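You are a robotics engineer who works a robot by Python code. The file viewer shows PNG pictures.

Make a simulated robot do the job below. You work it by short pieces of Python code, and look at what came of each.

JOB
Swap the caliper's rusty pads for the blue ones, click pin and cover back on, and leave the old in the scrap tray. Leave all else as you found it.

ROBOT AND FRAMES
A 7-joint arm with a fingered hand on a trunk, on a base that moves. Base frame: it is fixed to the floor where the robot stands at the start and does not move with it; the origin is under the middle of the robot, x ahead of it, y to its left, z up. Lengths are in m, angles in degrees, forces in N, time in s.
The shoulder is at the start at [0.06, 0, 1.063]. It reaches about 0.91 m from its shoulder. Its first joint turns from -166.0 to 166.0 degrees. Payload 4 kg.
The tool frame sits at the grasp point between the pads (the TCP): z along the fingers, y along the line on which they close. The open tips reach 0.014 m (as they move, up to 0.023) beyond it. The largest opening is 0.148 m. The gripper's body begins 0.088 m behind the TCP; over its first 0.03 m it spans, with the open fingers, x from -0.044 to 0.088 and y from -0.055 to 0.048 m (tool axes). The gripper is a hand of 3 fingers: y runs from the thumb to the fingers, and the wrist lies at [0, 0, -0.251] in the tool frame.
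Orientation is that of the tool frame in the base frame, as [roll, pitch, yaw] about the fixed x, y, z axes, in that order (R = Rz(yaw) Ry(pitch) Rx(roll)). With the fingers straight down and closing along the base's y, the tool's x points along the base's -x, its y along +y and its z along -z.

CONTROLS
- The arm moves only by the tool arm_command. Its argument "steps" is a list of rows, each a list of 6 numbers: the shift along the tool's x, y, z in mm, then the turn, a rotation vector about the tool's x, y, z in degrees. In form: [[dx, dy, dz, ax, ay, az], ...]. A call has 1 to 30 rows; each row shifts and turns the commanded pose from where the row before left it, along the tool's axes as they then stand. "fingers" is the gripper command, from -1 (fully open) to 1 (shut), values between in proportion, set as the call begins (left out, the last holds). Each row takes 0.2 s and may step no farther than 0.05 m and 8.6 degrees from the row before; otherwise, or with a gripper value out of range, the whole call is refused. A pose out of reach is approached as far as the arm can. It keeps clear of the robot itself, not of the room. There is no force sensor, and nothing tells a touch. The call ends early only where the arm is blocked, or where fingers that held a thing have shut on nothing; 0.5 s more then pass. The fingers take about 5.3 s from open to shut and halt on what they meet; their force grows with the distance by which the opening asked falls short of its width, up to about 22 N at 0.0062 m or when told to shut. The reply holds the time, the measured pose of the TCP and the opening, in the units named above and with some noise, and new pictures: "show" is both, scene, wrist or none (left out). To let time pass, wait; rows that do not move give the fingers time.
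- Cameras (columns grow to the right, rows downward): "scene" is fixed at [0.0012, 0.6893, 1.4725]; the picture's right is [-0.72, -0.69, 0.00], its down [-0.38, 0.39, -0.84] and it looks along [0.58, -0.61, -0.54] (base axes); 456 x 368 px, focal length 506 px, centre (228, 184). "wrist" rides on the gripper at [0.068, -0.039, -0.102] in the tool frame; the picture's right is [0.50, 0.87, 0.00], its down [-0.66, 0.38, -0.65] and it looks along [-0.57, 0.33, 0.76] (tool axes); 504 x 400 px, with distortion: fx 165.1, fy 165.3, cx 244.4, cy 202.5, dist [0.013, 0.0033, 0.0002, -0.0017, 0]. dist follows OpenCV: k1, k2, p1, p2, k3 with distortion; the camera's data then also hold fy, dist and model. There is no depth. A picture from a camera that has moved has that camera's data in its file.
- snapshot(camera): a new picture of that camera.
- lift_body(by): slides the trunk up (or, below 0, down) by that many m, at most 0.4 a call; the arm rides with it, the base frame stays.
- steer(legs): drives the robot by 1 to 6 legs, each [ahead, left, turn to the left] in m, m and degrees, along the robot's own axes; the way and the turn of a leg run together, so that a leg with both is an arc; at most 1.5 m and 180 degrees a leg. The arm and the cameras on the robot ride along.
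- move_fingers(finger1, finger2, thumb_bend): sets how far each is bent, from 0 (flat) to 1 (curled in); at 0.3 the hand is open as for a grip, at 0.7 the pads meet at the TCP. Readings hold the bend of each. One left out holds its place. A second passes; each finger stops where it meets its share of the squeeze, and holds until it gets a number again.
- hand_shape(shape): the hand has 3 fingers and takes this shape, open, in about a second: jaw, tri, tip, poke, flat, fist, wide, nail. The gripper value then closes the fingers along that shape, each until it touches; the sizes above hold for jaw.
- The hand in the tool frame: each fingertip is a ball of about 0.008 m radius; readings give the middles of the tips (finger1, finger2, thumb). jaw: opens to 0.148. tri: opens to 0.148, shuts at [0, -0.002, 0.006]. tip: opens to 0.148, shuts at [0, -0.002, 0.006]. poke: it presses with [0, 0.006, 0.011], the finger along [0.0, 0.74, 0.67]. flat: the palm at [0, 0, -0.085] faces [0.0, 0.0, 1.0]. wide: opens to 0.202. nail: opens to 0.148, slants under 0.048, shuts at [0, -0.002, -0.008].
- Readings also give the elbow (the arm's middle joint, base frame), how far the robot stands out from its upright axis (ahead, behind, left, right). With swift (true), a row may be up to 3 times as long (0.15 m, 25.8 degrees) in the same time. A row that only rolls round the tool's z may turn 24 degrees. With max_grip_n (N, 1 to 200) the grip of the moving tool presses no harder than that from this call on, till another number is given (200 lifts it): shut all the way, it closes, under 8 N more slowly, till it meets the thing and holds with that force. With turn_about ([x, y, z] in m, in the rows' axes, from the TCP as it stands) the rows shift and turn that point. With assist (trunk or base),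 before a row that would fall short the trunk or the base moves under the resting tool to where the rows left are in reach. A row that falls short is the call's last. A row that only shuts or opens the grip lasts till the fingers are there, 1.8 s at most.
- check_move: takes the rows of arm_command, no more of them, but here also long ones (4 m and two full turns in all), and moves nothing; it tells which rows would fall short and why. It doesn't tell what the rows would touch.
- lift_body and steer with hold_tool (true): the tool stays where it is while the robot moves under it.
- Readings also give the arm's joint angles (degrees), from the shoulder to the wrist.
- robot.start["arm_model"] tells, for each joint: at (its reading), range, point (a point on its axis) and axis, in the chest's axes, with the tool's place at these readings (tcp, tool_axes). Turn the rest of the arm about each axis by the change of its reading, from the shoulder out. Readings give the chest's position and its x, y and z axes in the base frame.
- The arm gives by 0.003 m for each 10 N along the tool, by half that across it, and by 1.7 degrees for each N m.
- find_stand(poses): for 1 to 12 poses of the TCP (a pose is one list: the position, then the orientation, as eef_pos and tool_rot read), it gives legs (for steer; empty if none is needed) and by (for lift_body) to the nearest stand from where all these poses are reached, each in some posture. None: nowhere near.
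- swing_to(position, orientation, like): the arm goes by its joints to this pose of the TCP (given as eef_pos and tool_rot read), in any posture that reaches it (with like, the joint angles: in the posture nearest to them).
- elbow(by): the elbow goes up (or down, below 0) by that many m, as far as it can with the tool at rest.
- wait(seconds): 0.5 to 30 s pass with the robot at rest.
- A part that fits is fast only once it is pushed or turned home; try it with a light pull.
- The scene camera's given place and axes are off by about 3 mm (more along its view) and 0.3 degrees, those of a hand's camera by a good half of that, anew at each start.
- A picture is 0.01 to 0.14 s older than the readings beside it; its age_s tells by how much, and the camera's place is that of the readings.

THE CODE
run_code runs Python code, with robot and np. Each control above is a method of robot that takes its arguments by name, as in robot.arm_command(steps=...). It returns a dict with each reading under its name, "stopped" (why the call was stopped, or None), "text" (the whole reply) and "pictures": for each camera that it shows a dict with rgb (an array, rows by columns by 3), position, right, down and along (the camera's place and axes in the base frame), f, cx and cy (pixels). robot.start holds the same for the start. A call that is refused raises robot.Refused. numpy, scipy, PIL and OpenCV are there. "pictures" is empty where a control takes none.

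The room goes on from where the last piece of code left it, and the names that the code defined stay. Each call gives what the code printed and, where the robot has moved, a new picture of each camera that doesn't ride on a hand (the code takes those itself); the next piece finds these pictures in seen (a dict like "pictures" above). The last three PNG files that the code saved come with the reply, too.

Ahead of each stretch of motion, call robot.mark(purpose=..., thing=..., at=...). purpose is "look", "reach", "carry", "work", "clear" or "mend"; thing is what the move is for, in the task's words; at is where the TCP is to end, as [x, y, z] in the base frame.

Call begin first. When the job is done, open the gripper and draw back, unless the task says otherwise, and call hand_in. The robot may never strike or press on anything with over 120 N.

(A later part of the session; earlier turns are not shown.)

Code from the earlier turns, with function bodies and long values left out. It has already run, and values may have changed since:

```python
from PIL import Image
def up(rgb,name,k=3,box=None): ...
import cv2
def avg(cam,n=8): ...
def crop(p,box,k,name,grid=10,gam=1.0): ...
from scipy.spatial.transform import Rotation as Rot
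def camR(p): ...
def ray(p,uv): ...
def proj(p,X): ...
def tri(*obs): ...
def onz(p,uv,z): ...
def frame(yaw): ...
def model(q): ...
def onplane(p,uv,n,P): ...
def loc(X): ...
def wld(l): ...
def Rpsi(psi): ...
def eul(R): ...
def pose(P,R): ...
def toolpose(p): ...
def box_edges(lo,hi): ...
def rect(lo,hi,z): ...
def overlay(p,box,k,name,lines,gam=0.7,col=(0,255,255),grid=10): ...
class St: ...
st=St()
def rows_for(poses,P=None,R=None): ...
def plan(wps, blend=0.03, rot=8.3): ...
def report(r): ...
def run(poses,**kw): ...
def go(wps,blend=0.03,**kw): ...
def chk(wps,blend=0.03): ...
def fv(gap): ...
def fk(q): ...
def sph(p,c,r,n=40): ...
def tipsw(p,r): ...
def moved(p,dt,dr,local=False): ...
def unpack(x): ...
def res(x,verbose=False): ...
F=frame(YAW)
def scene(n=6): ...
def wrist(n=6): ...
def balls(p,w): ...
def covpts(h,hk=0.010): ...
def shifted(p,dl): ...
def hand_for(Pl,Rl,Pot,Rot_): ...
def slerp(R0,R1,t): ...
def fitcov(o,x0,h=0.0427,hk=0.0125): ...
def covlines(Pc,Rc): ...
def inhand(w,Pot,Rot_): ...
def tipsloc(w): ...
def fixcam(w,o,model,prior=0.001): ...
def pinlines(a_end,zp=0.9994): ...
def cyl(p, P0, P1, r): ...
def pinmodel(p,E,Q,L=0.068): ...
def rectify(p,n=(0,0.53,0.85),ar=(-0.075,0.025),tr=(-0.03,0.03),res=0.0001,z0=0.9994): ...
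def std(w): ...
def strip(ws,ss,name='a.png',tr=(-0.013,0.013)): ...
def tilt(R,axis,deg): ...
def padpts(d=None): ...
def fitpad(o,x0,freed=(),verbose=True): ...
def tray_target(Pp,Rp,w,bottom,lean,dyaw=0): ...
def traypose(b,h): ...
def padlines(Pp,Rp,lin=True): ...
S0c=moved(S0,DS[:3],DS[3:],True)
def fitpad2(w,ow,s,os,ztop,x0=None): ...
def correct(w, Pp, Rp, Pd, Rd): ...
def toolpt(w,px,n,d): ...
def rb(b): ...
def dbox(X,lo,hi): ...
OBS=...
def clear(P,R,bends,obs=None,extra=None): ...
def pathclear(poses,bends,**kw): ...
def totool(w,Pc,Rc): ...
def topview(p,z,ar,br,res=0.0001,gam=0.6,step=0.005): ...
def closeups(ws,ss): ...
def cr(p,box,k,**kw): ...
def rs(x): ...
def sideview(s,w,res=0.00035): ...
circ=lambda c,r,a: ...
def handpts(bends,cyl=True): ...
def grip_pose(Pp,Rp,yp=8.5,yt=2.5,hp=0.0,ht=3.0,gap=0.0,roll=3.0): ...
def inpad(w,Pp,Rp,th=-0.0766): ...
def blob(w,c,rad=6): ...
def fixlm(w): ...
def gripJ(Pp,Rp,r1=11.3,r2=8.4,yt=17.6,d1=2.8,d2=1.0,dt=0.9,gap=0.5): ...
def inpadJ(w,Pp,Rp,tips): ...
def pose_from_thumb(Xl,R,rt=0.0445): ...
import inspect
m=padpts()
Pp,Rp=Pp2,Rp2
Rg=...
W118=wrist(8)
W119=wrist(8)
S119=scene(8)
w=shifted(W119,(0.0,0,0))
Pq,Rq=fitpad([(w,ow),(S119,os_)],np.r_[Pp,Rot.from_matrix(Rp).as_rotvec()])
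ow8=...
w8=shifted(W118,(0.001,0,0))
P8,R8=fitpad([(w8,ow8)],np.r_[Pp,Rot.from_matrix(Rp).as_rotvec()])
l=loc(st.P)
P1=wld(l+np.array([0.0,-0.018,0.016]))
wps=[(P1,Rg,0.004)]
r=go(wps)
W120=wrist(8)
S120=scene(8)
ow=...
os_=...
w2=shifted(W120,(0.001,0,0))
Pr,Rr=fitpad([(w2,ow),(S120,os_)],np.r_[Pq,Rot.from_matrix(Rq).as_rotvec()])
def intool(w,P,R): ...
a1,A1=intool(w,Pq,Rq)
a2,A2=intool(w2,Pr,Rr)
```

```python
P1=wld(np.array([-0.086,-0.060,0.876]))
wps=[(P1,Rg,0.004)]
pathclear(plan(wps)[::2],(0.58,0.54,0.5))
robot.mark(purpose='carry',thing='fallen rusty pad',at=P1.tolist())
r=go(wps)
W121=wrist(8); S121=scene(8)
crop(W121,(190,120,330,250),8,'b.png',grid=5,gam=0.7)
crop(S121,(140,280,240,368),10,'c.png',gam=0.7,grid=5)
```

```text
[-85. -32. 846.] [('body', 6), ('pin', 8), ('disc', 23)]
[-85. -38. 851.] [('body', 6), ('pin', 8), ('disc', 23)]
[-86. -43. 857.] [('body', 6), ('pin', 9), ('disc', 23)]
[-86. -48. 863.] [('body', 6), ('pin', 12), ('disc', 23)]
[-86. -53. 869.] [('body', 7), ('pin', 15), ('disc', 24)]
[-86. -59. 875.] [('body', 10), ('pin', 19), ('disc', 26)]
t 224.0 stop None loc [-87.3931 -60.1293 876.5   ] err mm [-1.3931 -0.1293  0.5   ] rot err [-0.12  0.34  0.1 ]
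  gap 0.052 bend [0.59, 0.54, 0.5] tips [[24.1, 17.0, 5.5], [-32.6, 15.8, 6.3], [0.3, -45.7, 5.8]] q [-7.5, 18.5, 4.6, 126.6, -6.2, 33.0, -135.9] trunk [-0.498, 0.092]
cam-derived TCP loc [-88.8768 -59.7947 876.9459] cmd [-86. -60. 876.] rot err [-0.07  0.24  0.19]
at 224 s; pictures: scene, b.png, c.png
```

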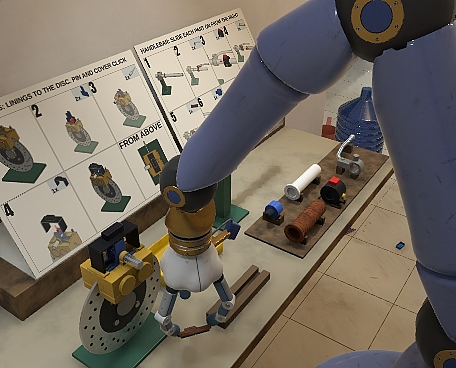

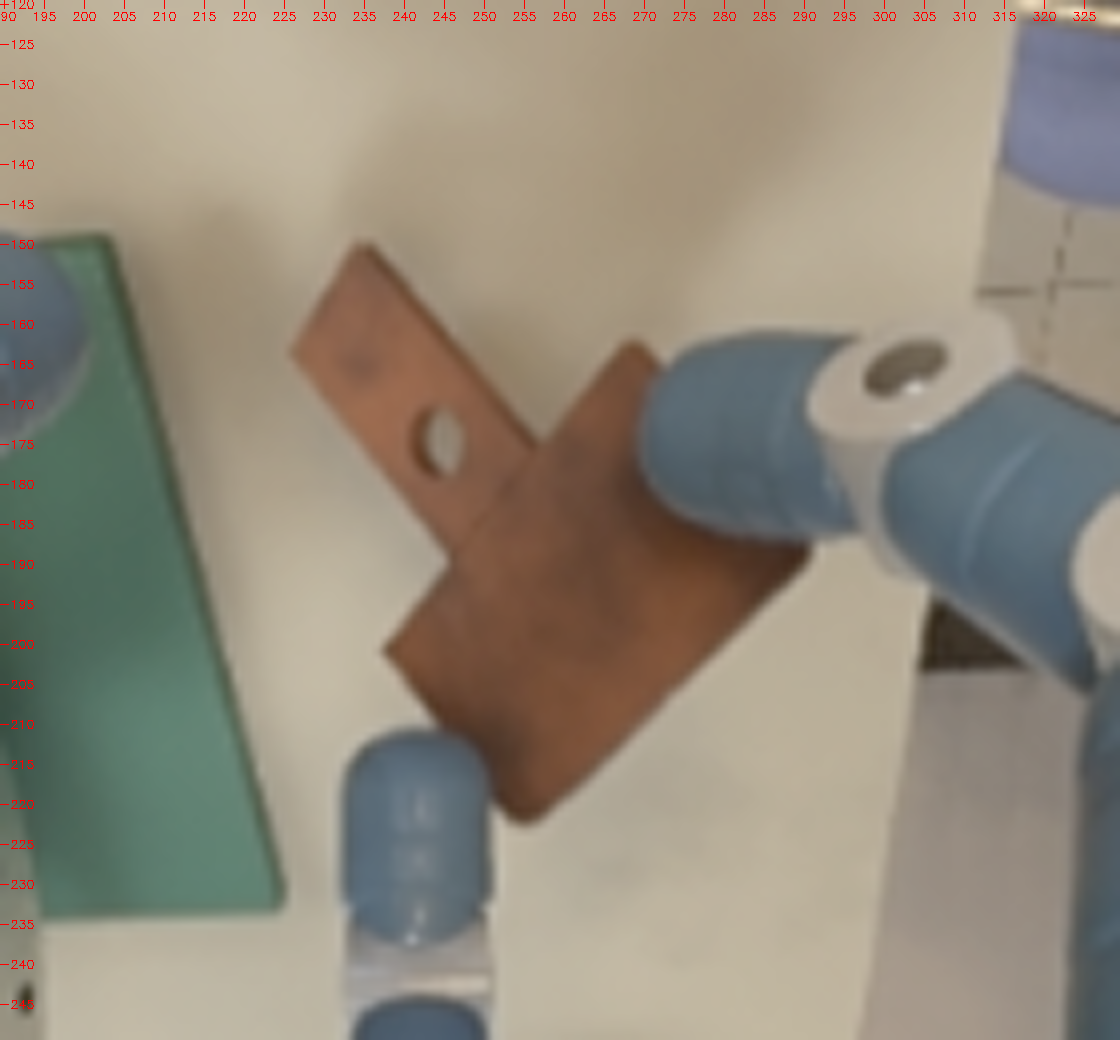

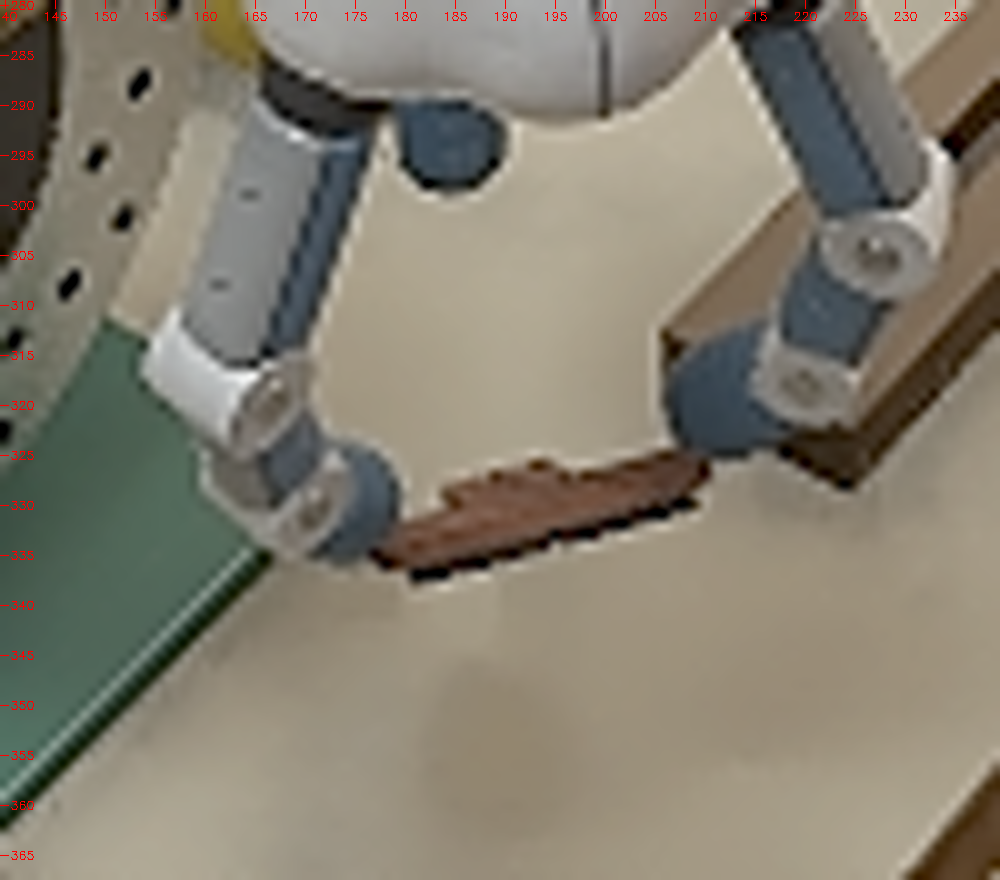

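```python
ow=dict(tR=(233.7,149.8),tL=(225.3,163.5),rR=(256.3,175.7),rL=(246,190),TR=(268,161.5),TL=(237,200.8),BL=(255,223.8),BR=(291.2,189.2),hole=(243.8,174.6))
w3=shifted(W121,(0.001,0,0))
Ps,Rs=fitpad([(w3,ow)],np.r_[Pr+np.array([0,-0.03,0.02]),Rot.from_matrix(Rr).as_rotvec()])
for k in ('tL','tR','TL','TR','BL','BR'): print(k,((Ps+Rs@np.array(m[k]))*1000).round(1))
print('az',np.degrees(np.arctan2(Rs[1,2],Rs[0,2])),'slope',np.degrees(np.arcsin(Rs[2,2])),np.degrees(np.arcsin(Rs[2,1])))
inpadJ(w3,Ps,Rs,r['fingertips'][:2]+[[0.0204,0.0238,0.0125],[-0.0311,0.0258,0.0137]])
a3,A3=intool(w3,Ps,Rs)
ex=np.array([np.r_[a3+A3@np.array(m[k]),0] for k in m])
piv=np.array([-0.0054,0.0248,0.013])
OBS['old']=((0.063,-0.263,0.8),(0.092,-0.211,0.810))
OBS['oldtab']=((0.027,-0.246,0.8),(0.063,-0.228,0.810))
for dy in (0,15,30):
  Rt=tilt(Rg,(0,0,1),dy)
  for pa,pb in ((0.040,-0.172),(0.036,-0.176),(0.030,-0.178)):
    Pt=wld(np.array([pa,pb,0.811]))-Rt@piv
    d=clear(Pt,Rt,(0.52,0.50,0.505))
    az=np.radians(-37.5+dy); u=np.array([np.cos(az),np.sin(az)]); v=np.array([-u[1],u[0]]); c=np.array([pa,pb])*1000
    print(dy,pa,pb,'TCP',(loc(Pt)*1000).round(),{k:round(float(x)*1000,1) for k,x in sorted(d.items(),key=lambda kv:kv[1])[:5]},'tR',(c+54.5*u-9*v).round(),'TR',(c+19*u-26*v).round(),'BR',(c-10.5*u-26*v).round())
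```

```text
pos [-72.3 -68.5 829. ] rot [ 40.3 128.2 -22.9] {} sd [0.2 0.4 0.6] [0.7 0.7 0.5]
  res [-0.1 -0.6  0.  -0.   0.1  0.8 -0.  -0.2 -0.2  0.5  0.4 -0.  -0.3  0.1  0.1 -0.7  0.1  0. ]
tL [-67.  -61.2 828.4]
tR [-77.7 -75.7 829.7]
TL [-77.  -30.6 851.4]
TR [-107.9  -72.3  854.9]
BL [-93.5 -16.7 871.2]
BR [-124.4  -58.4  874.7]
az -40.13522627926132 slope -42.46262730969664 -3.8956281954775682
  ball [-115.6  -69.5  870.7] in pad (depth,y,z) [ -6.2 -29.4 -52. ]
  ball [-81.2 -24.4 869.8] in pad (depth,y,z) [ -8.8  27.3 -53.5]
  ball [-118.6  -62.7  863.3] in pad (depth,y,z) [  3.4 -25.3 -52. ]
  ball [-89.9 -19.9 861.9] in pad (depth,y,z) [  3.6  26.2 -55.2]
0 0.04 -0.172 TCP [  56. -191.  825.] {'t1': -1.0, 'old': 3.6, 't3': 4.1, 'table': 9.2, 't2': 12.3} tR [  78. -212.] TR [  39. -204.] BR [  16. -186.]
0 0.036 -0.176 TCP [  52. -195.  825.] {'t1': -4.9, 'old': 3.3, 't3': 7.9, 'table': 9.2, 'oldtab': 14.2} tR [  74. -216.] TR [  35. -208.] BR [  12. -190.]
0 0.03 -0.178 TCP [  46. -197.  825.] {'t1': -9.6, 'old': 3.3, 'table': 9.2, 't3': 9.6, 'oldtab': 14.9} tR [  68. -218.] TR [  29. -210.] BR [   6. -192.]
15 0.04 -0.172 TCP [  61. -186.  825.] {'t3': -0.1, 't2': 2.4, 't1': 8.8, 'oldtab': 9.1, 'table': 9.2} tR [  87. -201.] TR [  48. -203.] BR [  20. -192.]
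15 0.036 -0.176 TCP [  57. -190.  825.] {'t3': 3.7, 't1': 5.0, 'old': 6.0, 'oldtab': 6.2, 't2': 6.3} tR [  83. -205.] TR [  44. -207.] BR [  16. -196.]
15 0.03 -0.178 TCP [  51. -192.  825.] {'t1': -0.7, 'old': 4.0, 't3': 5.6, 'oldtab': 7.6, 'table': 9.2} tR [  77. -207.] TR [  38. -209.] BR [  10. -198.]
30 0.04 -0.172 TCP [  63. -180.  825.] {'t2': -3.1, 't3': -2.2, 'oldtab': 7.5, 'table': 9.2, 'old': 17.1} tR [  93. -188.] TR [  55. -200.] BR [  26. -196.]
30 0.036 -0.176 TCP [  59. -184.  825.] {'t2': 0.7, 't3': 1.7, 'oldtab': 3.5, 'table': 9.2, 't1': 15.4} tR [  89. -192.] TR [  51. -204.] BR [  22. -200.]
30 0.03 -0.178 TCP [  53. -186.  825.] {'oldtab': 1.5, 't3': 3.6, 't2': 6.6, 'table': 9.2, 't1': 10.3} tR [  83. -194.] TR [  45. -206.] BR [  16. -202.]
at 224 s; pictures: none, as the robot has not moved
```

```python
Rt=tilt(Rg,(0,0,1),13)
az=np.radians(-37.5+13); u=np.array([np.cos(az),np.sin(az),0])
pivF=np.array([0.037,-0.176,0.811])
Pt=wld(pivF)-Rt@piv
Ph=wld(pivF+0.014*u+np.array([0,0,0.052]))-Rt@piv
wps=[(wld(np.array([-0.072,-0.118,0.896])),slerp(Rg,Rt,0.1),0.009,0.03),(wld(np.array([0.02,-0.175,0.900])),slerp(Rg,Rt,0.75),0.012,0.03),(Ph,Rt,0.009)]
pp=plan(wps); print(len(pp)); pathclear(pp,(0.58,0.54,0.5),extra=ex)
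chk(wps)
camL=[sph(S0c,Pt+Rt@np.array([0.068,-0.039,-0.108]),0.025)]
overlay(S0c,(100,60,400,368),3,'a.png',camL+[np.array([p for p,_ in pp])],grid=50,gam=0.9)
```

```text
23
[-85. -64. 877.] [('body', 9), ('pin', 21), ('table', 26)]
[-83. -72. 880.] [('body', 12), ('pin', 26), ('table', 29)]
[-81. -81. 883.] [('body', 14), ('rack', 24), ('table', 32)]
[-79. -89. 886.] [('body', 18), ('rack', 20), ('table', 35)]
[-77. -97. 889.] [('rack', 19), ('body', 23), ('table', 37)]
[ -73. -106.  891.] [('rack', 22), ('body', 24), ('table', 40)]
[ -68. -114.  894.] [('body', 22), ('rack', 26), ('table', 42)]
[ -61. -123.  896.] [('body', 21), ('rack', 31), ('table', 44)]
[ -52. -130.  897.] [('body', 22), ('rack', 38), ('disc', 38)]
[ -42. -136.  897.] [('body', 25), ('disc', 29), ('t1', 33)]
[ -32. -143.  898.] [('disc', 20), ('t1', 25), ('t3', 28)]
[ -22. -149.  898.] [('disc', 13), ('t1', 20), ('t3', 26)]
[ -12. -155.  899.] [('disc', 10), ('t1', 19), ('t3', 30)]
[  -1. -162.  899.] [('disc', 12), ('t1', 21), ('t3', 35)]
[   8. -167.  899.] [('disc', 17), ('t1', 23), ('t3', 40)]
[  18. -173.  897.] [('disc', 23), ('t1', 28), ('t3', 42)]
[  27. -177.  895.] [('disc', 30), ('t1', 34), ('t3', 42)]
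[  35. -181.  893.] [('disc', 36), ('t1', 40), ('old', 40)]
[  43. -185.  889.] [('old', 34), ('table', 38), ('t1', 39)]
[  51. -188.  886.] [('old', 28), ('table', 35), ('oldtab', 38)]
[  58. -191.  883.] [('old', 23), ('table', 31), ('oldtab', 34)]
[  66. -195.  879.] [('old', 19), ('board', 27), ('t2', 27)]
[  70. -196.  877.] [('old', 17), ('board', 23), ('t2', 23)]
every row is in reach
fingertips at the last pose, as now bent (base frame): [[0.573, 0.19, 0.871], [0.589, 0.245, 0.869], [0.639, 0.197, 0.873]]
at 224 s; pictures: scene, a.png
```

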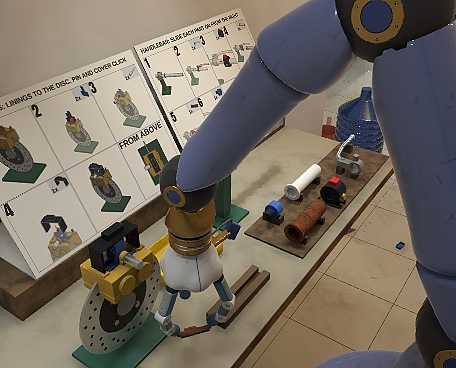

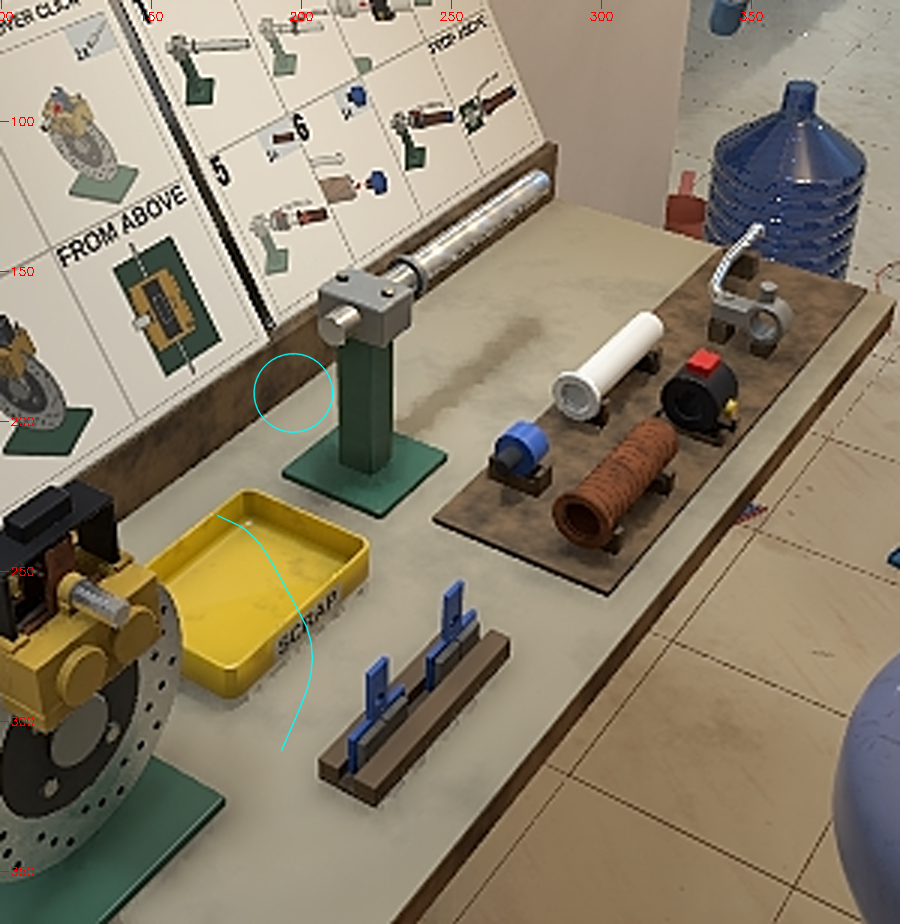

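```python
wps=[(wld(np.array([-0.072,-0.138,0.896])),slerp(Rg,Rt,0.1),0.010,0.035),(wld(np.array([0.012,-0.186,0.900])),slerp(Rg,Rt,0.7),0.012,0.03),(Ph,Rt,0.009)]
pp=plan(wps); print(len(pp), min(min(clear(P,R,(0.58,0.54,0.5),extra=ex).values()) for P,R in pp[3:]))
robot.mark(purpose='carry',thing='rusty pad to the scrap tray',at=Pt.tolist())
r=run(pp)
W122=wrist(8); S122=scene(8)
tray=[wld(np.array([[0.007,-0.279,z],[0.115,-0.279,z],[0.115,-0.129,z],[0.007,-0.129,z],[0.007,-0.279,z]])) for z in (0.803,0.828)]
w4=shifted(W122,(0.001,0,0))
Pn,Rn=loc(w4['P']+w4['R']@a3),F.T@w4['R']@A3
overlay(w4,(120,40,380,260),4,'b.png',tray+padlines(Pn,Rn),grid=20)
crop(S122,(110,180,250,310),7,'c.png',gam=0.8,grid=10)
```

```text
24 0.016243983283499967
t 229.3 stop None loc [  68.3279 -196.7512  877.    ] err mm [-1.4222 -0.4938 -0.2801] rot err [-0.08 -0.18  0.  ]
  gap 0.052 bend [0.59, 0.54, 0.5] tips [[24.1, 17.0, 5.5], [-32.6, 15.8, 6.3], [0.3, -45.7, 5.8]] q [11.7, 40.7, 10.5, 87.5, -9.7, 49.4, -163.5] trunk [-0.498, 0.092]
cam-derived TCP loc [  67.0797 -196.9371  877.0325] cmd [  69.7501 -196.2574  877.2801] rot err [-0.1  -0.34 -0.07]
at 229 s; pictures: scene, b.png, c.png
```

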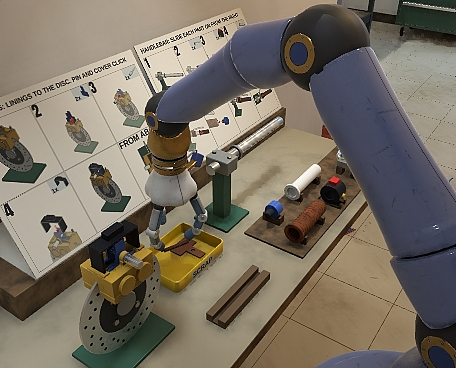

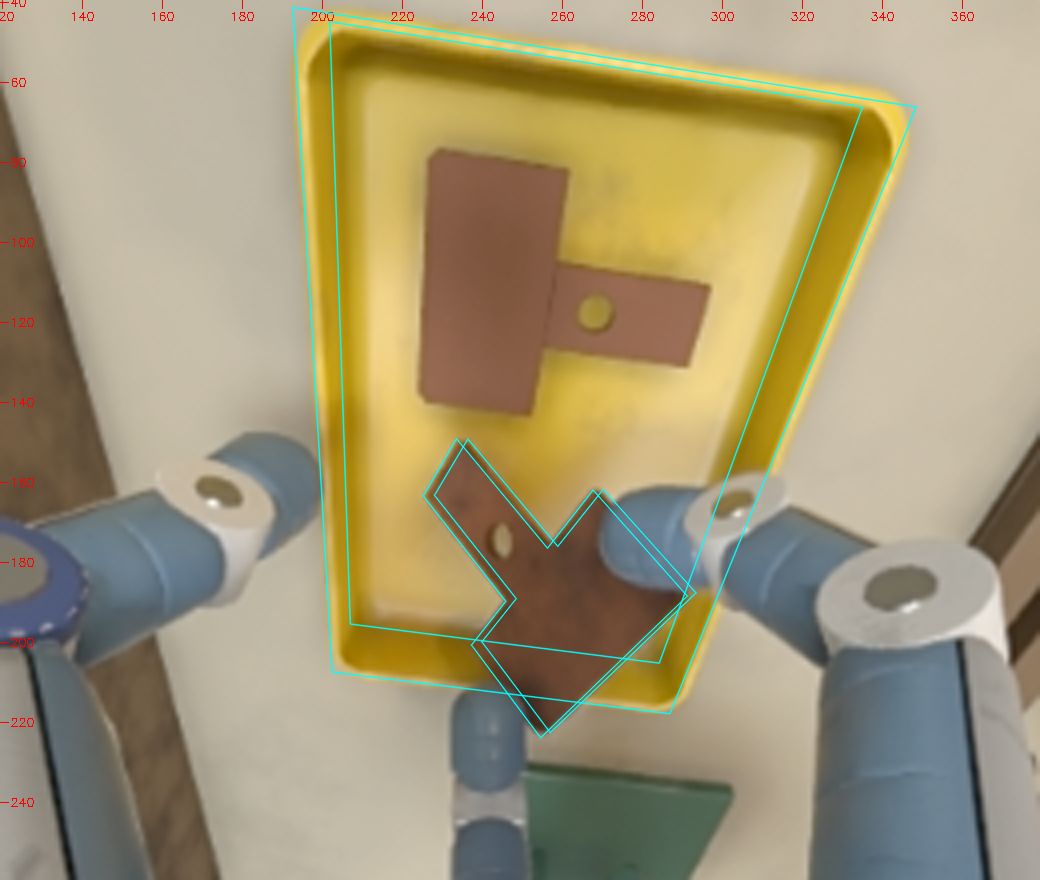

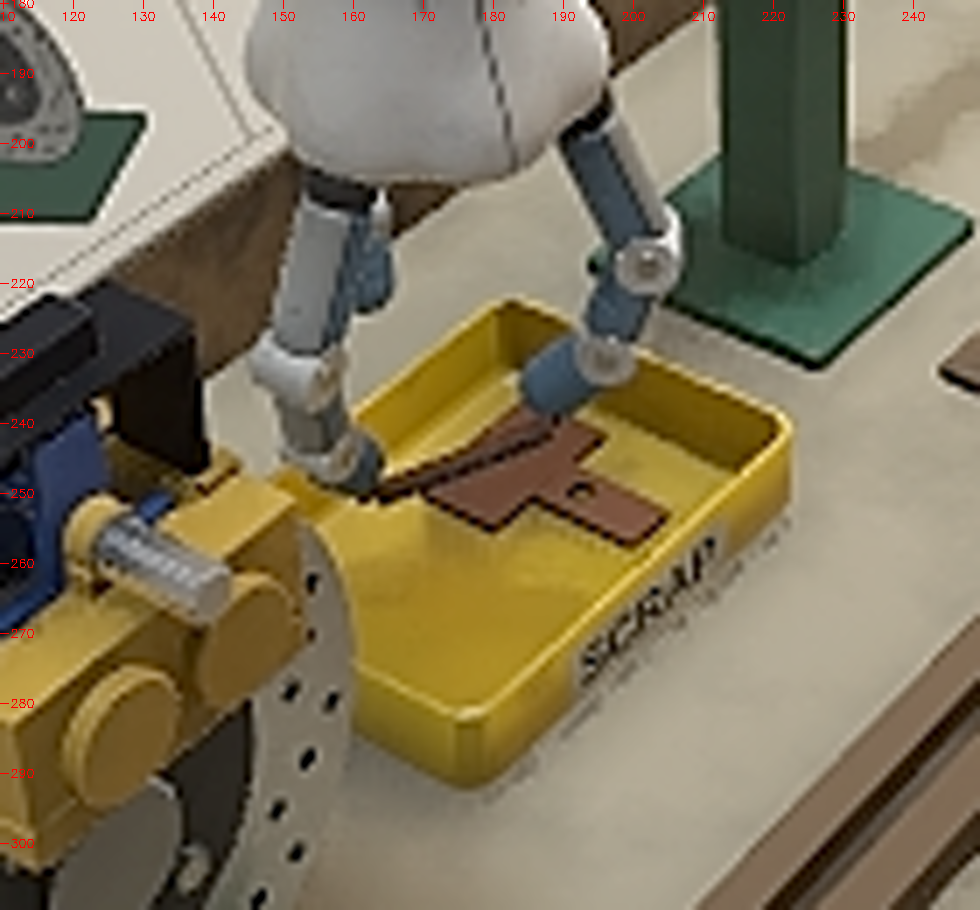

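```python
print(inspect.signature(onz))
def L(px,z): return (loc(onz(w4,px,z))*1000).round(1)
for px in ((224,139),(252,143),(291.5,131),(227,78)): print('old',L(px,0.8095))
for px in ((197,100),(201.5,180),(215,208),(280,214.5),(300,190),(330,115),(260,54)): print('rim in',L(px,0.828))
for px in ((209,100),(212,180),(220,194),(310,110),(260,65)): print('floor',L(px,0.803))
for k in ('tLi','tRi'): print(k,((Pn+Rn@np.array(m[k]))*1000).round(1))
```

```text
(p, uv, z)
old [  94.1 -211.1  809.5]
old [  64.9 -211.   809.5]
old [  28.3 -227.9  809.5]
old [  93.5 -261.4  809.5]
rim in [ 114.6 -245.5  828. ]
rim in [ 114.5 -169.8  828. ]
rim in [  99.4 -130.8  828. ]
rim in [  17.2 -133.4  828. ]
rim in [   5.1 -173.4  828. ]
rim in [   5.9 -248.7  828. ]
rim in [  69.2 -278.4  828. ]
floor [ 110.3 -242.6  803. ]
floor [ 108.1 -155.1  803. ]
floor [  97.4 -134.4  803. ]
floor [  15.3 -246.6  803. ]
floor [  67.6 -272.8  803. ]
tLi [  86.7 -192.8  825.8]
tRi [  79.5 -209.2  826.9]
at 229 s; pictures: none, as the robot has not moved
```

```python
OBS['t3']=((0.004,-0.132,0.8),(0.118,-0.127,0.828)); OBS['t1']=((0.002,-0.282,0.8),(0.0065,-0.126,0.828))
Rt2=tilt(Rg,(0,0,1),14)
pivF=np.array([0.0375,-0.174,0.8115])
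Pt=wld(pivF)-Rt2@piv
Ptouch=wld(pivF+0.013*u+np.array([0,0,0.030]))-Rt2@piv
Pmid=wld(pivF+0.0035*u+np.array([0,0,0.015]))-Rt2@piv
wps=[(Ptouch,Rt2,0.007,0.005),(Pmid,Rt2,0.006,0.008),(Pt,Rt2,0.005)]
pp=plan(wps); pathclear(pp[-6:],(0.58,0.545,0.5)); pathclear([(Pt,Rt2)],(0.53,0.53,0.5))
robot.mark(purpose='carry',thing='rusty pad to the scrap tray',at=Pt.tolist())
r=run(pp)
W123=wrist(6)
crop(W123,(120,40,380,270),4,'b.png',grid=20,gam=0.8)
```

```text
[  64. -191.  846.] [('t2', 6), ('t3', 17), ('oldtab', 23)]
[  62. -190.  841.] [('t2', 3), ('t3', 15), ('oldtab', 20)]
[  60. -189.  837.] [('t2', 4), ('t3', 12), ('oldtab', 17)]
[  59. -189.  832.] [('t2', 5), ('t3', 10), ('old', 13)]
[  58. -188.  828.] [('t2', 5), ('t3', 8), ('old', 9)]
[  58. -188.  826.] [('t2', 5), ('t3', 7), ('old', 7)]
[  58. -188.  826.] [('t2', 5), ('t3', 5), ('old', 7)]
t 231.9 stop None loc [  55.5354 -189.0517  825.8   ] err mm [-2.2244 -0.9515  0.0199] rot err [ 0.2 -0.3 -0. ]
  gap 0.0529 bend [0.55, 0.57, 0.5] tips [[31.9, 14.3, 5.6], [-28.4, 15.1, 6.5], [0.3, -45.7, 5.8]] q [13.5, 44.2, 13.4, 92.2, -14.4, 42.0, -160.2] trunk [-0.498, 0.092]
cam-derived TCP loc [  54.3209 -188.9906  826.3326] cmd [  57.7599 -188.1002  825.7801] rot err [-0.1  -0.35 -0.12]
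at 232 s; pictures: scene, b.png
```

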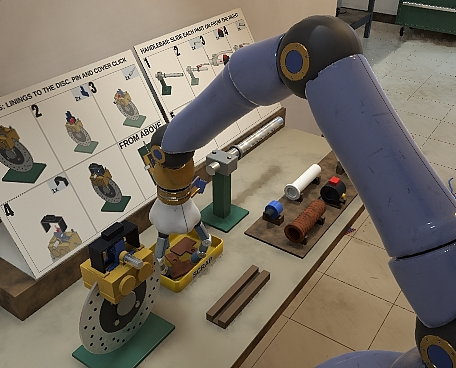

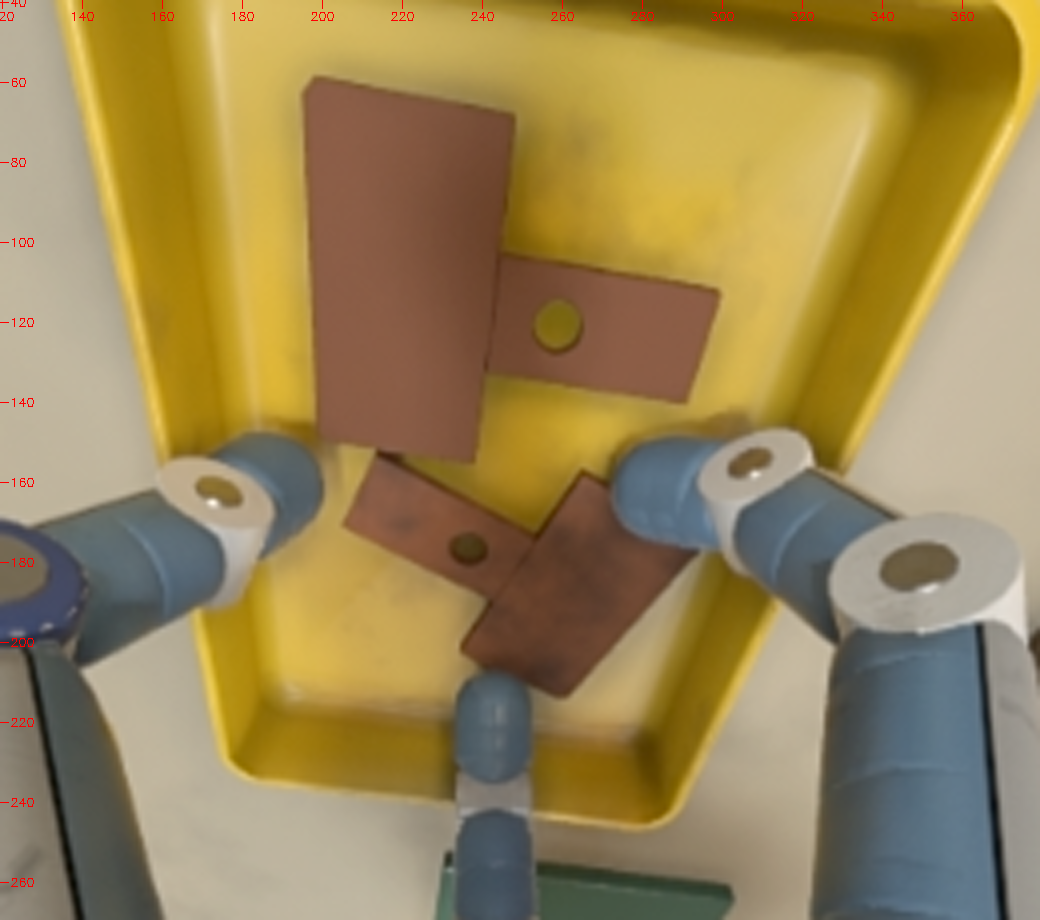

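```python
Pu=st.P+np.array([0,0,0.06])+F@np.array([-0.005,0,0])
robot.mark(purpose='clear',thing='rusty pads in the scrap tray',at=Pu.tolist())
r=robot.move_fingers(finger1=0.53,finger2=0.525); st.last=r; report(r)
r=go([(st.P+np.array([0,0,0.025]),Rt2,0.010,0.01),(Pu,Rt2,0.018)])
W124=wrist(6)
crop(W124,(100,20,400,290),3,'b.png',grid=20,gam=0.8)
```

```text
t 233.3 stop None loc [  55.0112 -189.1747  826.    ] err mm [-2.7487 -1.0744  0.2199] rot err [ 0.15 -0.17  0.1 ]
  gap 0.0618 bend [0.51, 0.51, 0.5] tips [[36.2, 23.9, 6.6], [-37.5, 19.4, 6.5], [0.3, -45.7, 5.8]] q [13.5, 44.2, 13.4, 92.2, -14.5, 42.2, -160.4] trunk [-0.498, 0.092]
t 234.9 stop None loc [  50.5169 -188.7984  885.    ] err mm [-2.243  -0.6982 -0.7801] rot err [-0.02 -0.32 -0.1 ]
  gap 0.0579 bend [0.53, 0.52, 0.5] tips [[34.1, 19.4, 5.6], [-36.1, 19.4, 6.4], [0.3, -45.7, 5.8]] q [15.1, 37.6, 15.4, 92.2, -13.2, 48.7, -161.3] trunk [-0.498, 0.092]
cam-derived TCP loc [  51.1353 -188.9526  886.0314] cmd [  52.7599 -188.1002  885.7801] rot err [-0.03 -0.24 -0.01]
at 235 s; pictures: scene, b.png
```

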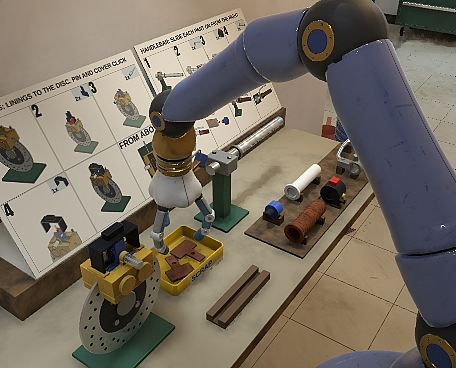

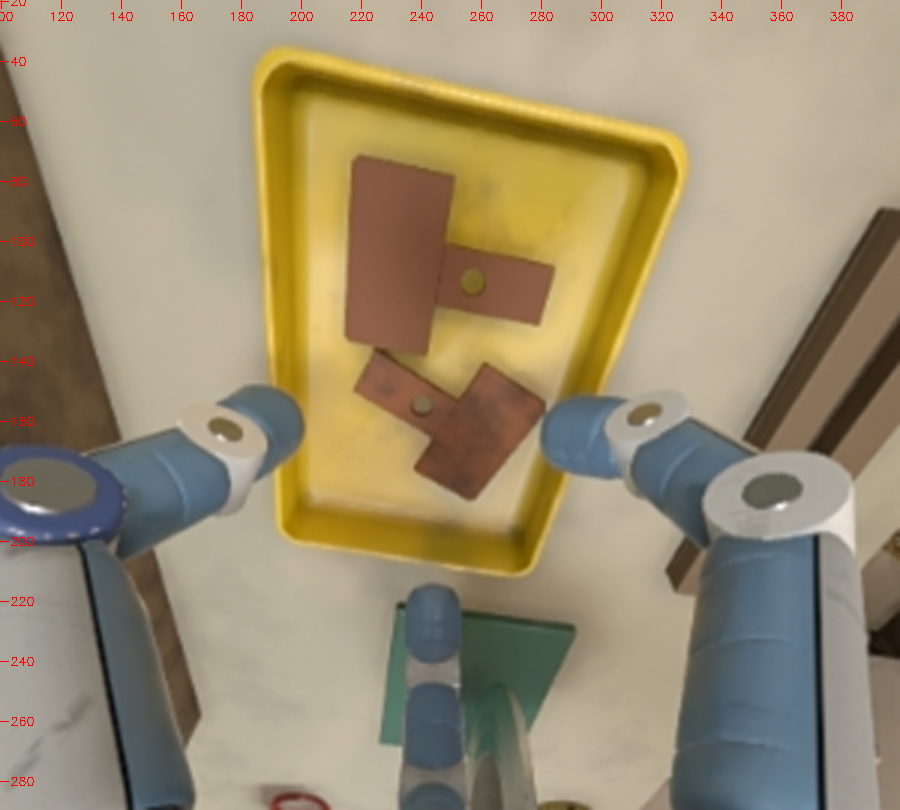

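```python
Rend=Rpsi(140); Pend=wld(np.array([-0.10,-0.19,1.08]))
wps=[(wld(np.array([0.03,-0.195,0.97])),slerp(Rt2,Rend,0.3),0.03,0.04),(Pend,Rend,0.03)]
pp=plan(wps); print(len(pp),[round(min(clear(P,R,(0.3,0.3,0.3)).values())*1000) for P,R in pp]); chk(wps)
robot.mark(purpose='clear',thing='caliper and scrap tray',at=Pend.tolist())
r=run(pp,fingers=-1)
W125=wrist(10); S125=scene(10)
crop(W125,(0,0,504,400),2,'a.png',grid=50,gam=0.8)
box=(60,205,190,368)
Image.fromarray(np.hstack([crop(S0c,box,6,'t.png',grid=0,gam=0.7),crop(S125,box,6,'t.png',grid=0,gam=0.7)])).save('b.png')
Image.fromarray(np.hstack([crop(S0c,(0,0,456,368),2,'t.png',grid=0),crop(S125,(0,0,456,368),2,'t.png',grid=0)])).save('c.png')
import os; os.remove('t.png')
```

```text
10 [19, 28, 31, 35, 45, 57, 62, 69, 84, 93]
every row is in reach
fingertips at the last pose, as now bent (base frame): [[0.39, 0.176, 1.074], [0.435, 0.23, 1.074], [0.461, 0.161, 1.074]]
t 237.3 stop None loc [-100.768  -190.6973 1079.    ] err mm [-0.768  -0.6973 -1.    ] rot err [ 0.12 -0.29 -0.  ]
  gap 0.1474 bend [0.29, 0.3, 0.3] tips [[71.0, 41.4, 5.9], [-71.8, 41.8, 6.6], [0.4, -82.7, 6.4]] q [23.0, 3.1, 13.3, 105.1, -0.6, 71.6, -150.0] trunk [-0.498, 0.092]
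cam-derived TCP loc [ -99.5961 -191.7734 1079.9456] cmd [-100. -190. 1080.] rot err [ 0.03 -0.23  0.08]
at 237 s; pictures: scene, a.png, b.png, c.png
```

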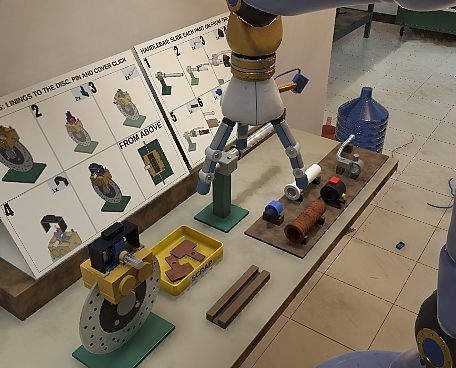

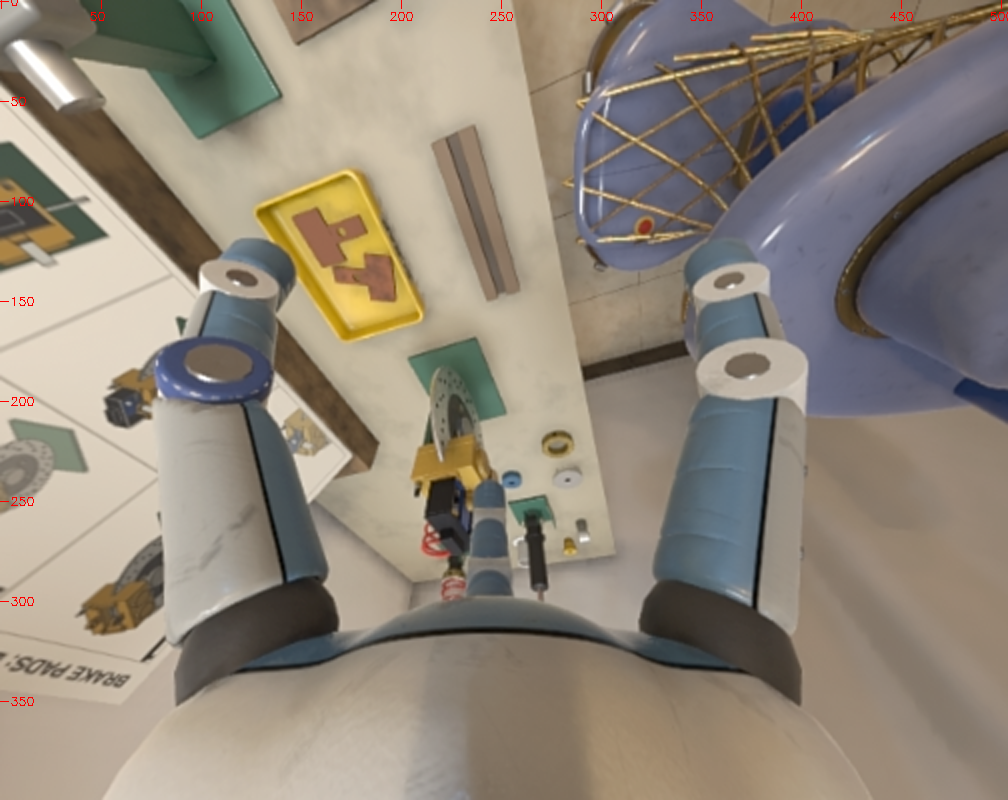

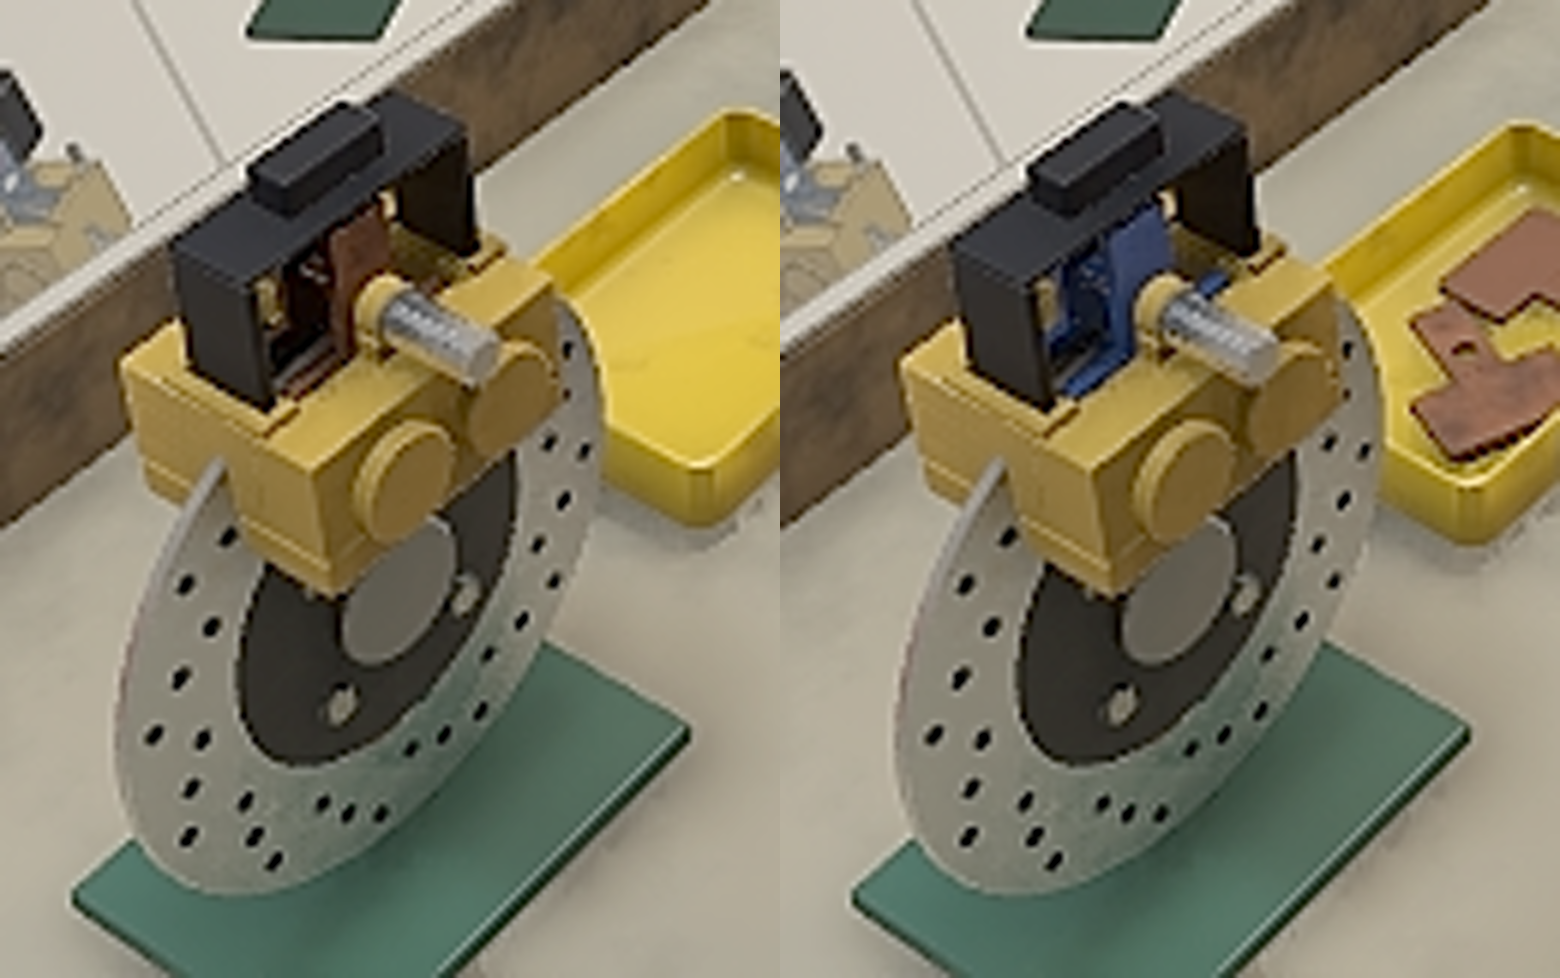

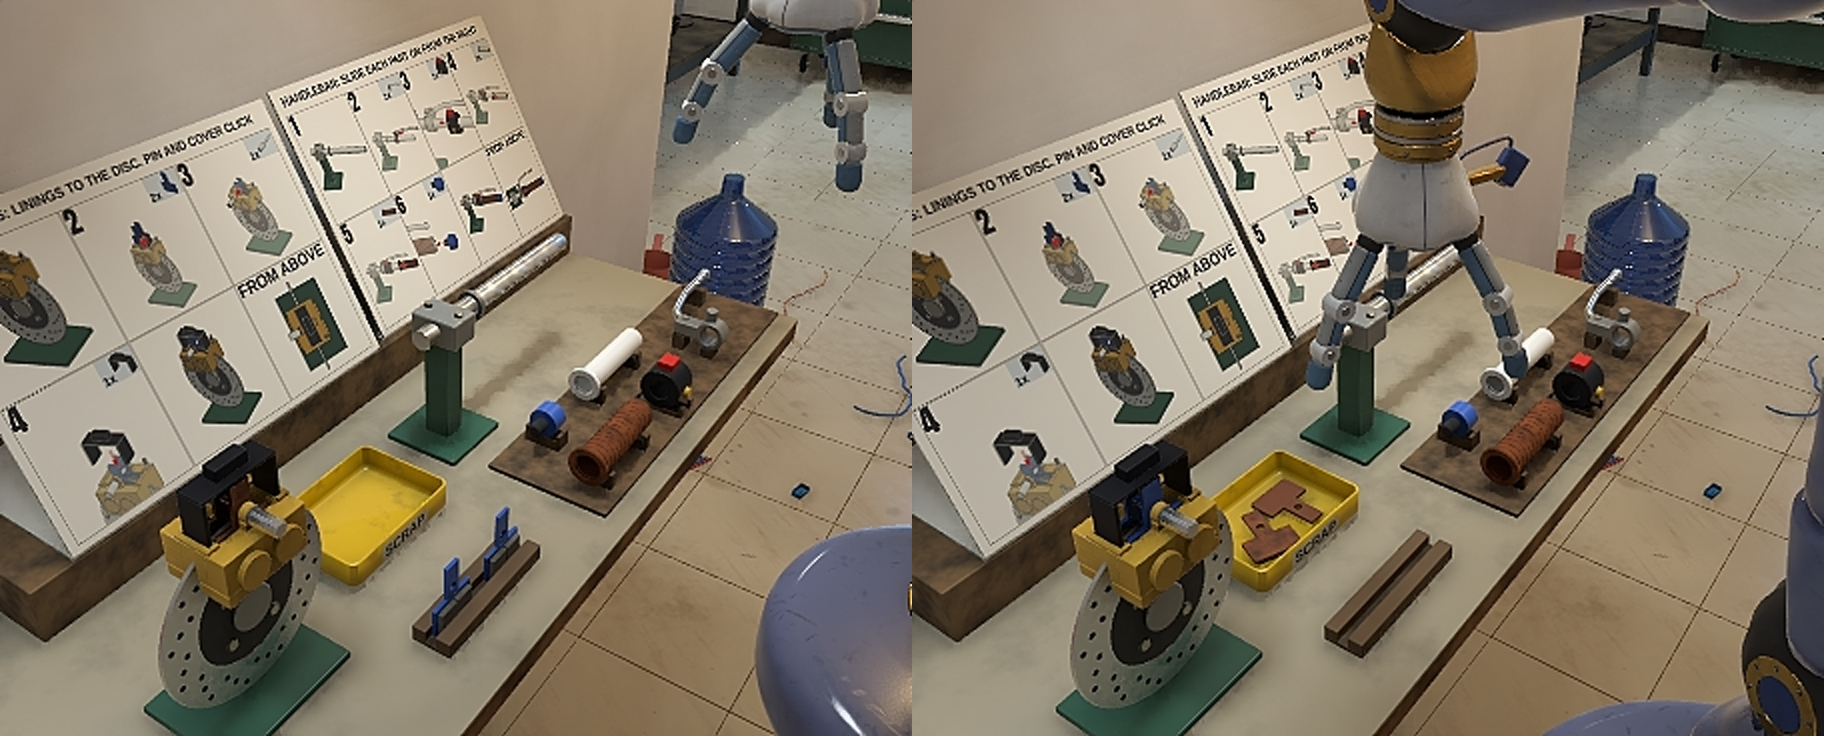

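```python
box=(78,215,158,285)
Image.fromarray(np.hstack([cr(S0c,box,11,gam=0.6),cr(S125,box,11,gam=0.6)])).save('a.png')
def shiftpx(A,B,box):
    x0,y0,x1,y1=box
    a=cv2.cvtColor(A['rgb'],cv2.COLOR_RGB2GRAY).astype(np.float32); b=cv2.cvtColor(B['rgb'],cv2.COLOR_RGB2GRAY).astype(np.float32)
    Wm=np.array([[1,0,x0],[0,1,y0]],np.float32)
    cc,Wm=cv2.findTransformECC(a[y0:y1,x0:x1].copy(),b,Wm,cv2.MOTION_TRANSLATION,(3,200,1e-6),None,1)
    return round(cc,3),(Wm[:,2]-[x0,y0]).round(2)
for n,bx in dict(cover=(92,219,140,238),pinend=(130,256,147,272),body=(92,278,140,306),rack=(204,312,230,330)).items(): print(n,shiftpx(S0c,S125,bx))
box=(150,215,235,300)
Image.fromarray(np.hstack([cr(S0c,box,7),cr(S122,box,7),cr(S125,box,7)])).save('b.png')
print((loc(onz(S0c,(176.5,281.5),0.828))*1000).round(),(loc(onz(S125,(174.5,284.5),0.828))*1000).round())
```

```text
cover (1.0, array([0., 0.]))
pinend (0.951, array([-0.25,  0.05]))
body (0.994, array([-0.03, -0.06]))
rack (0.978, array([-0.01,  0.02]))
[  12. -136.  828.] [  10. -128.  828.]
at 237 s; pictures: a.png, b.png
```

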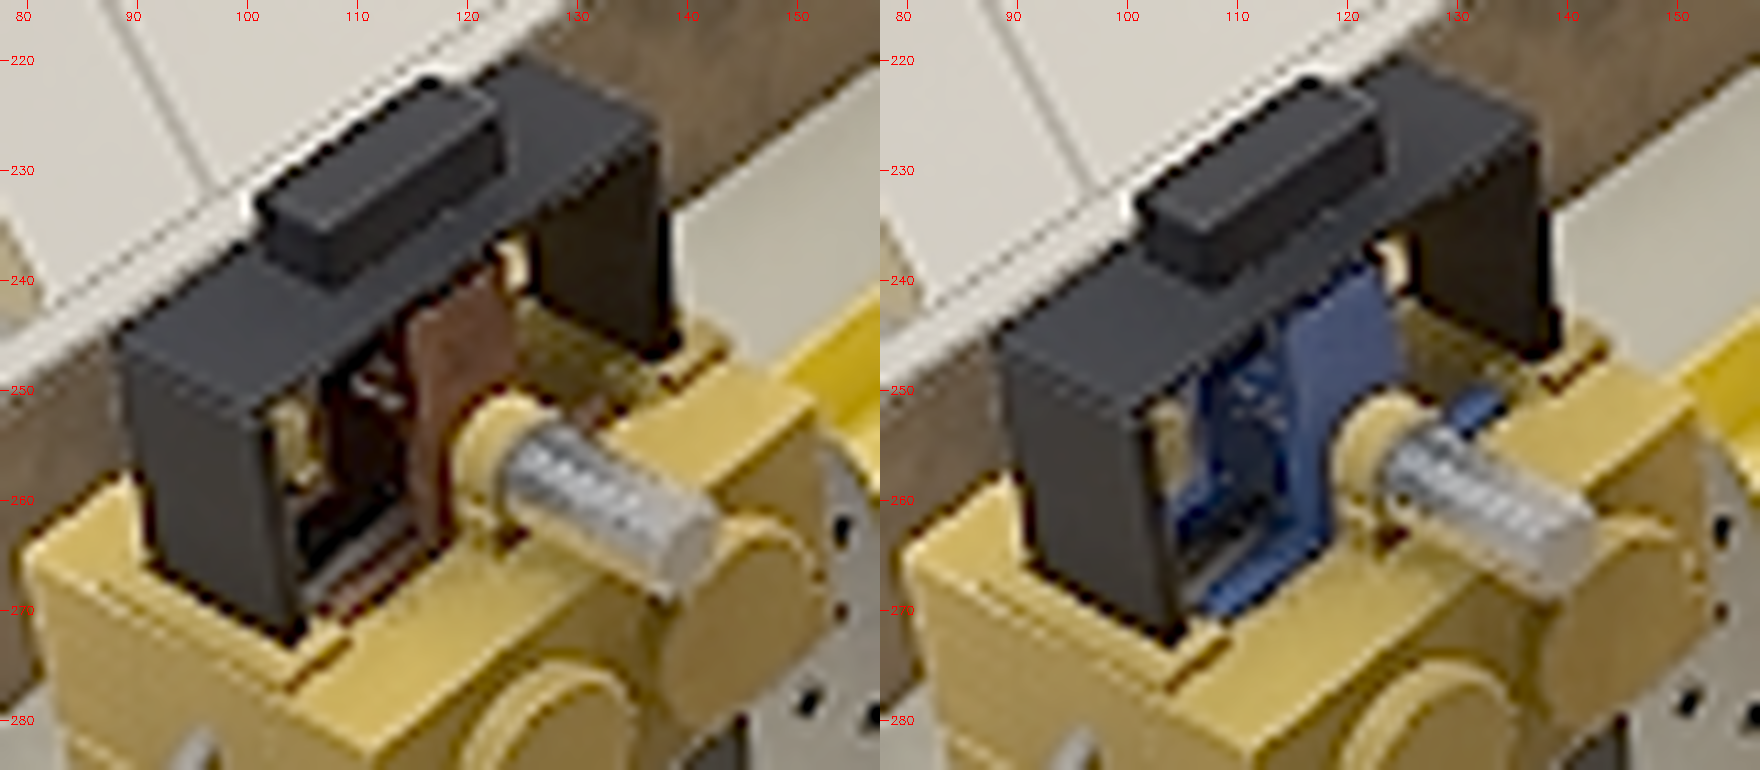

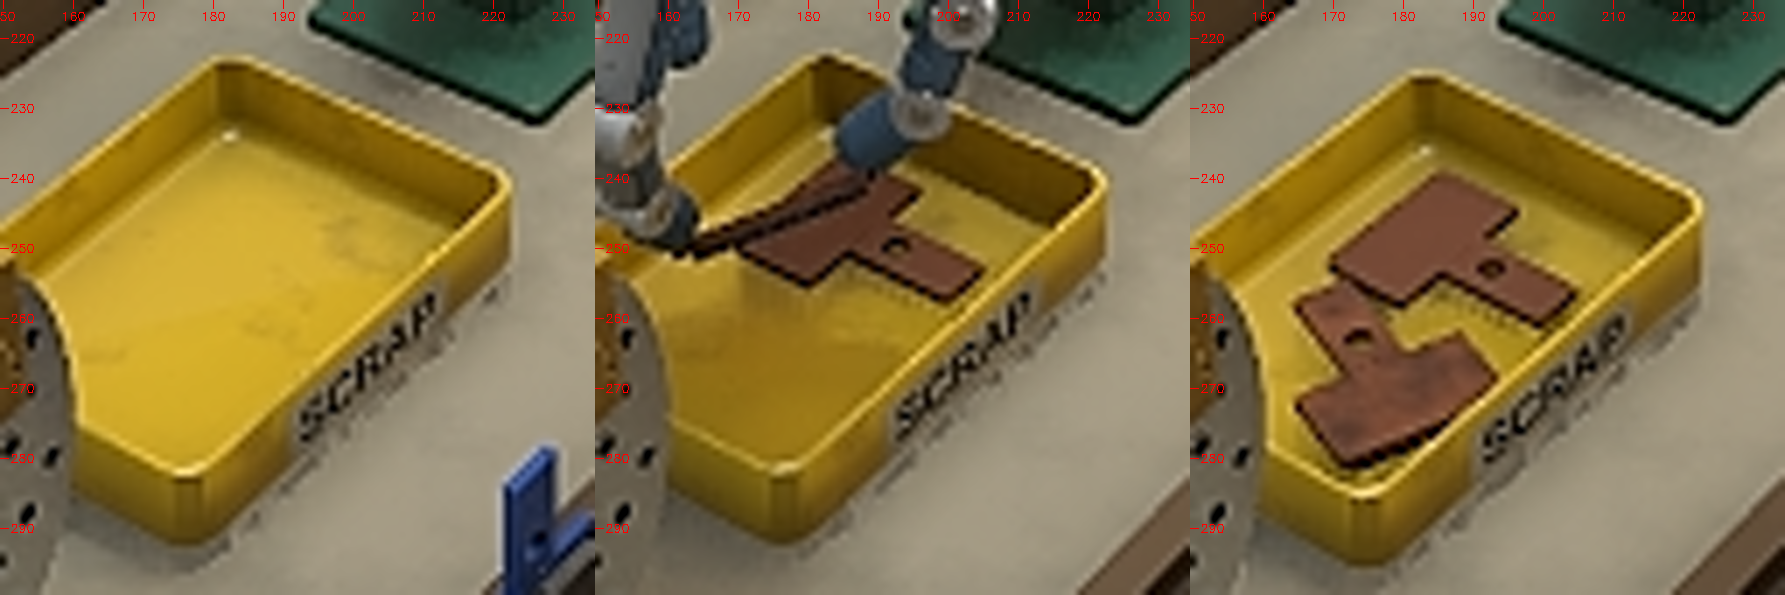

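Request:
hand_in()

```text
Handed in.
```

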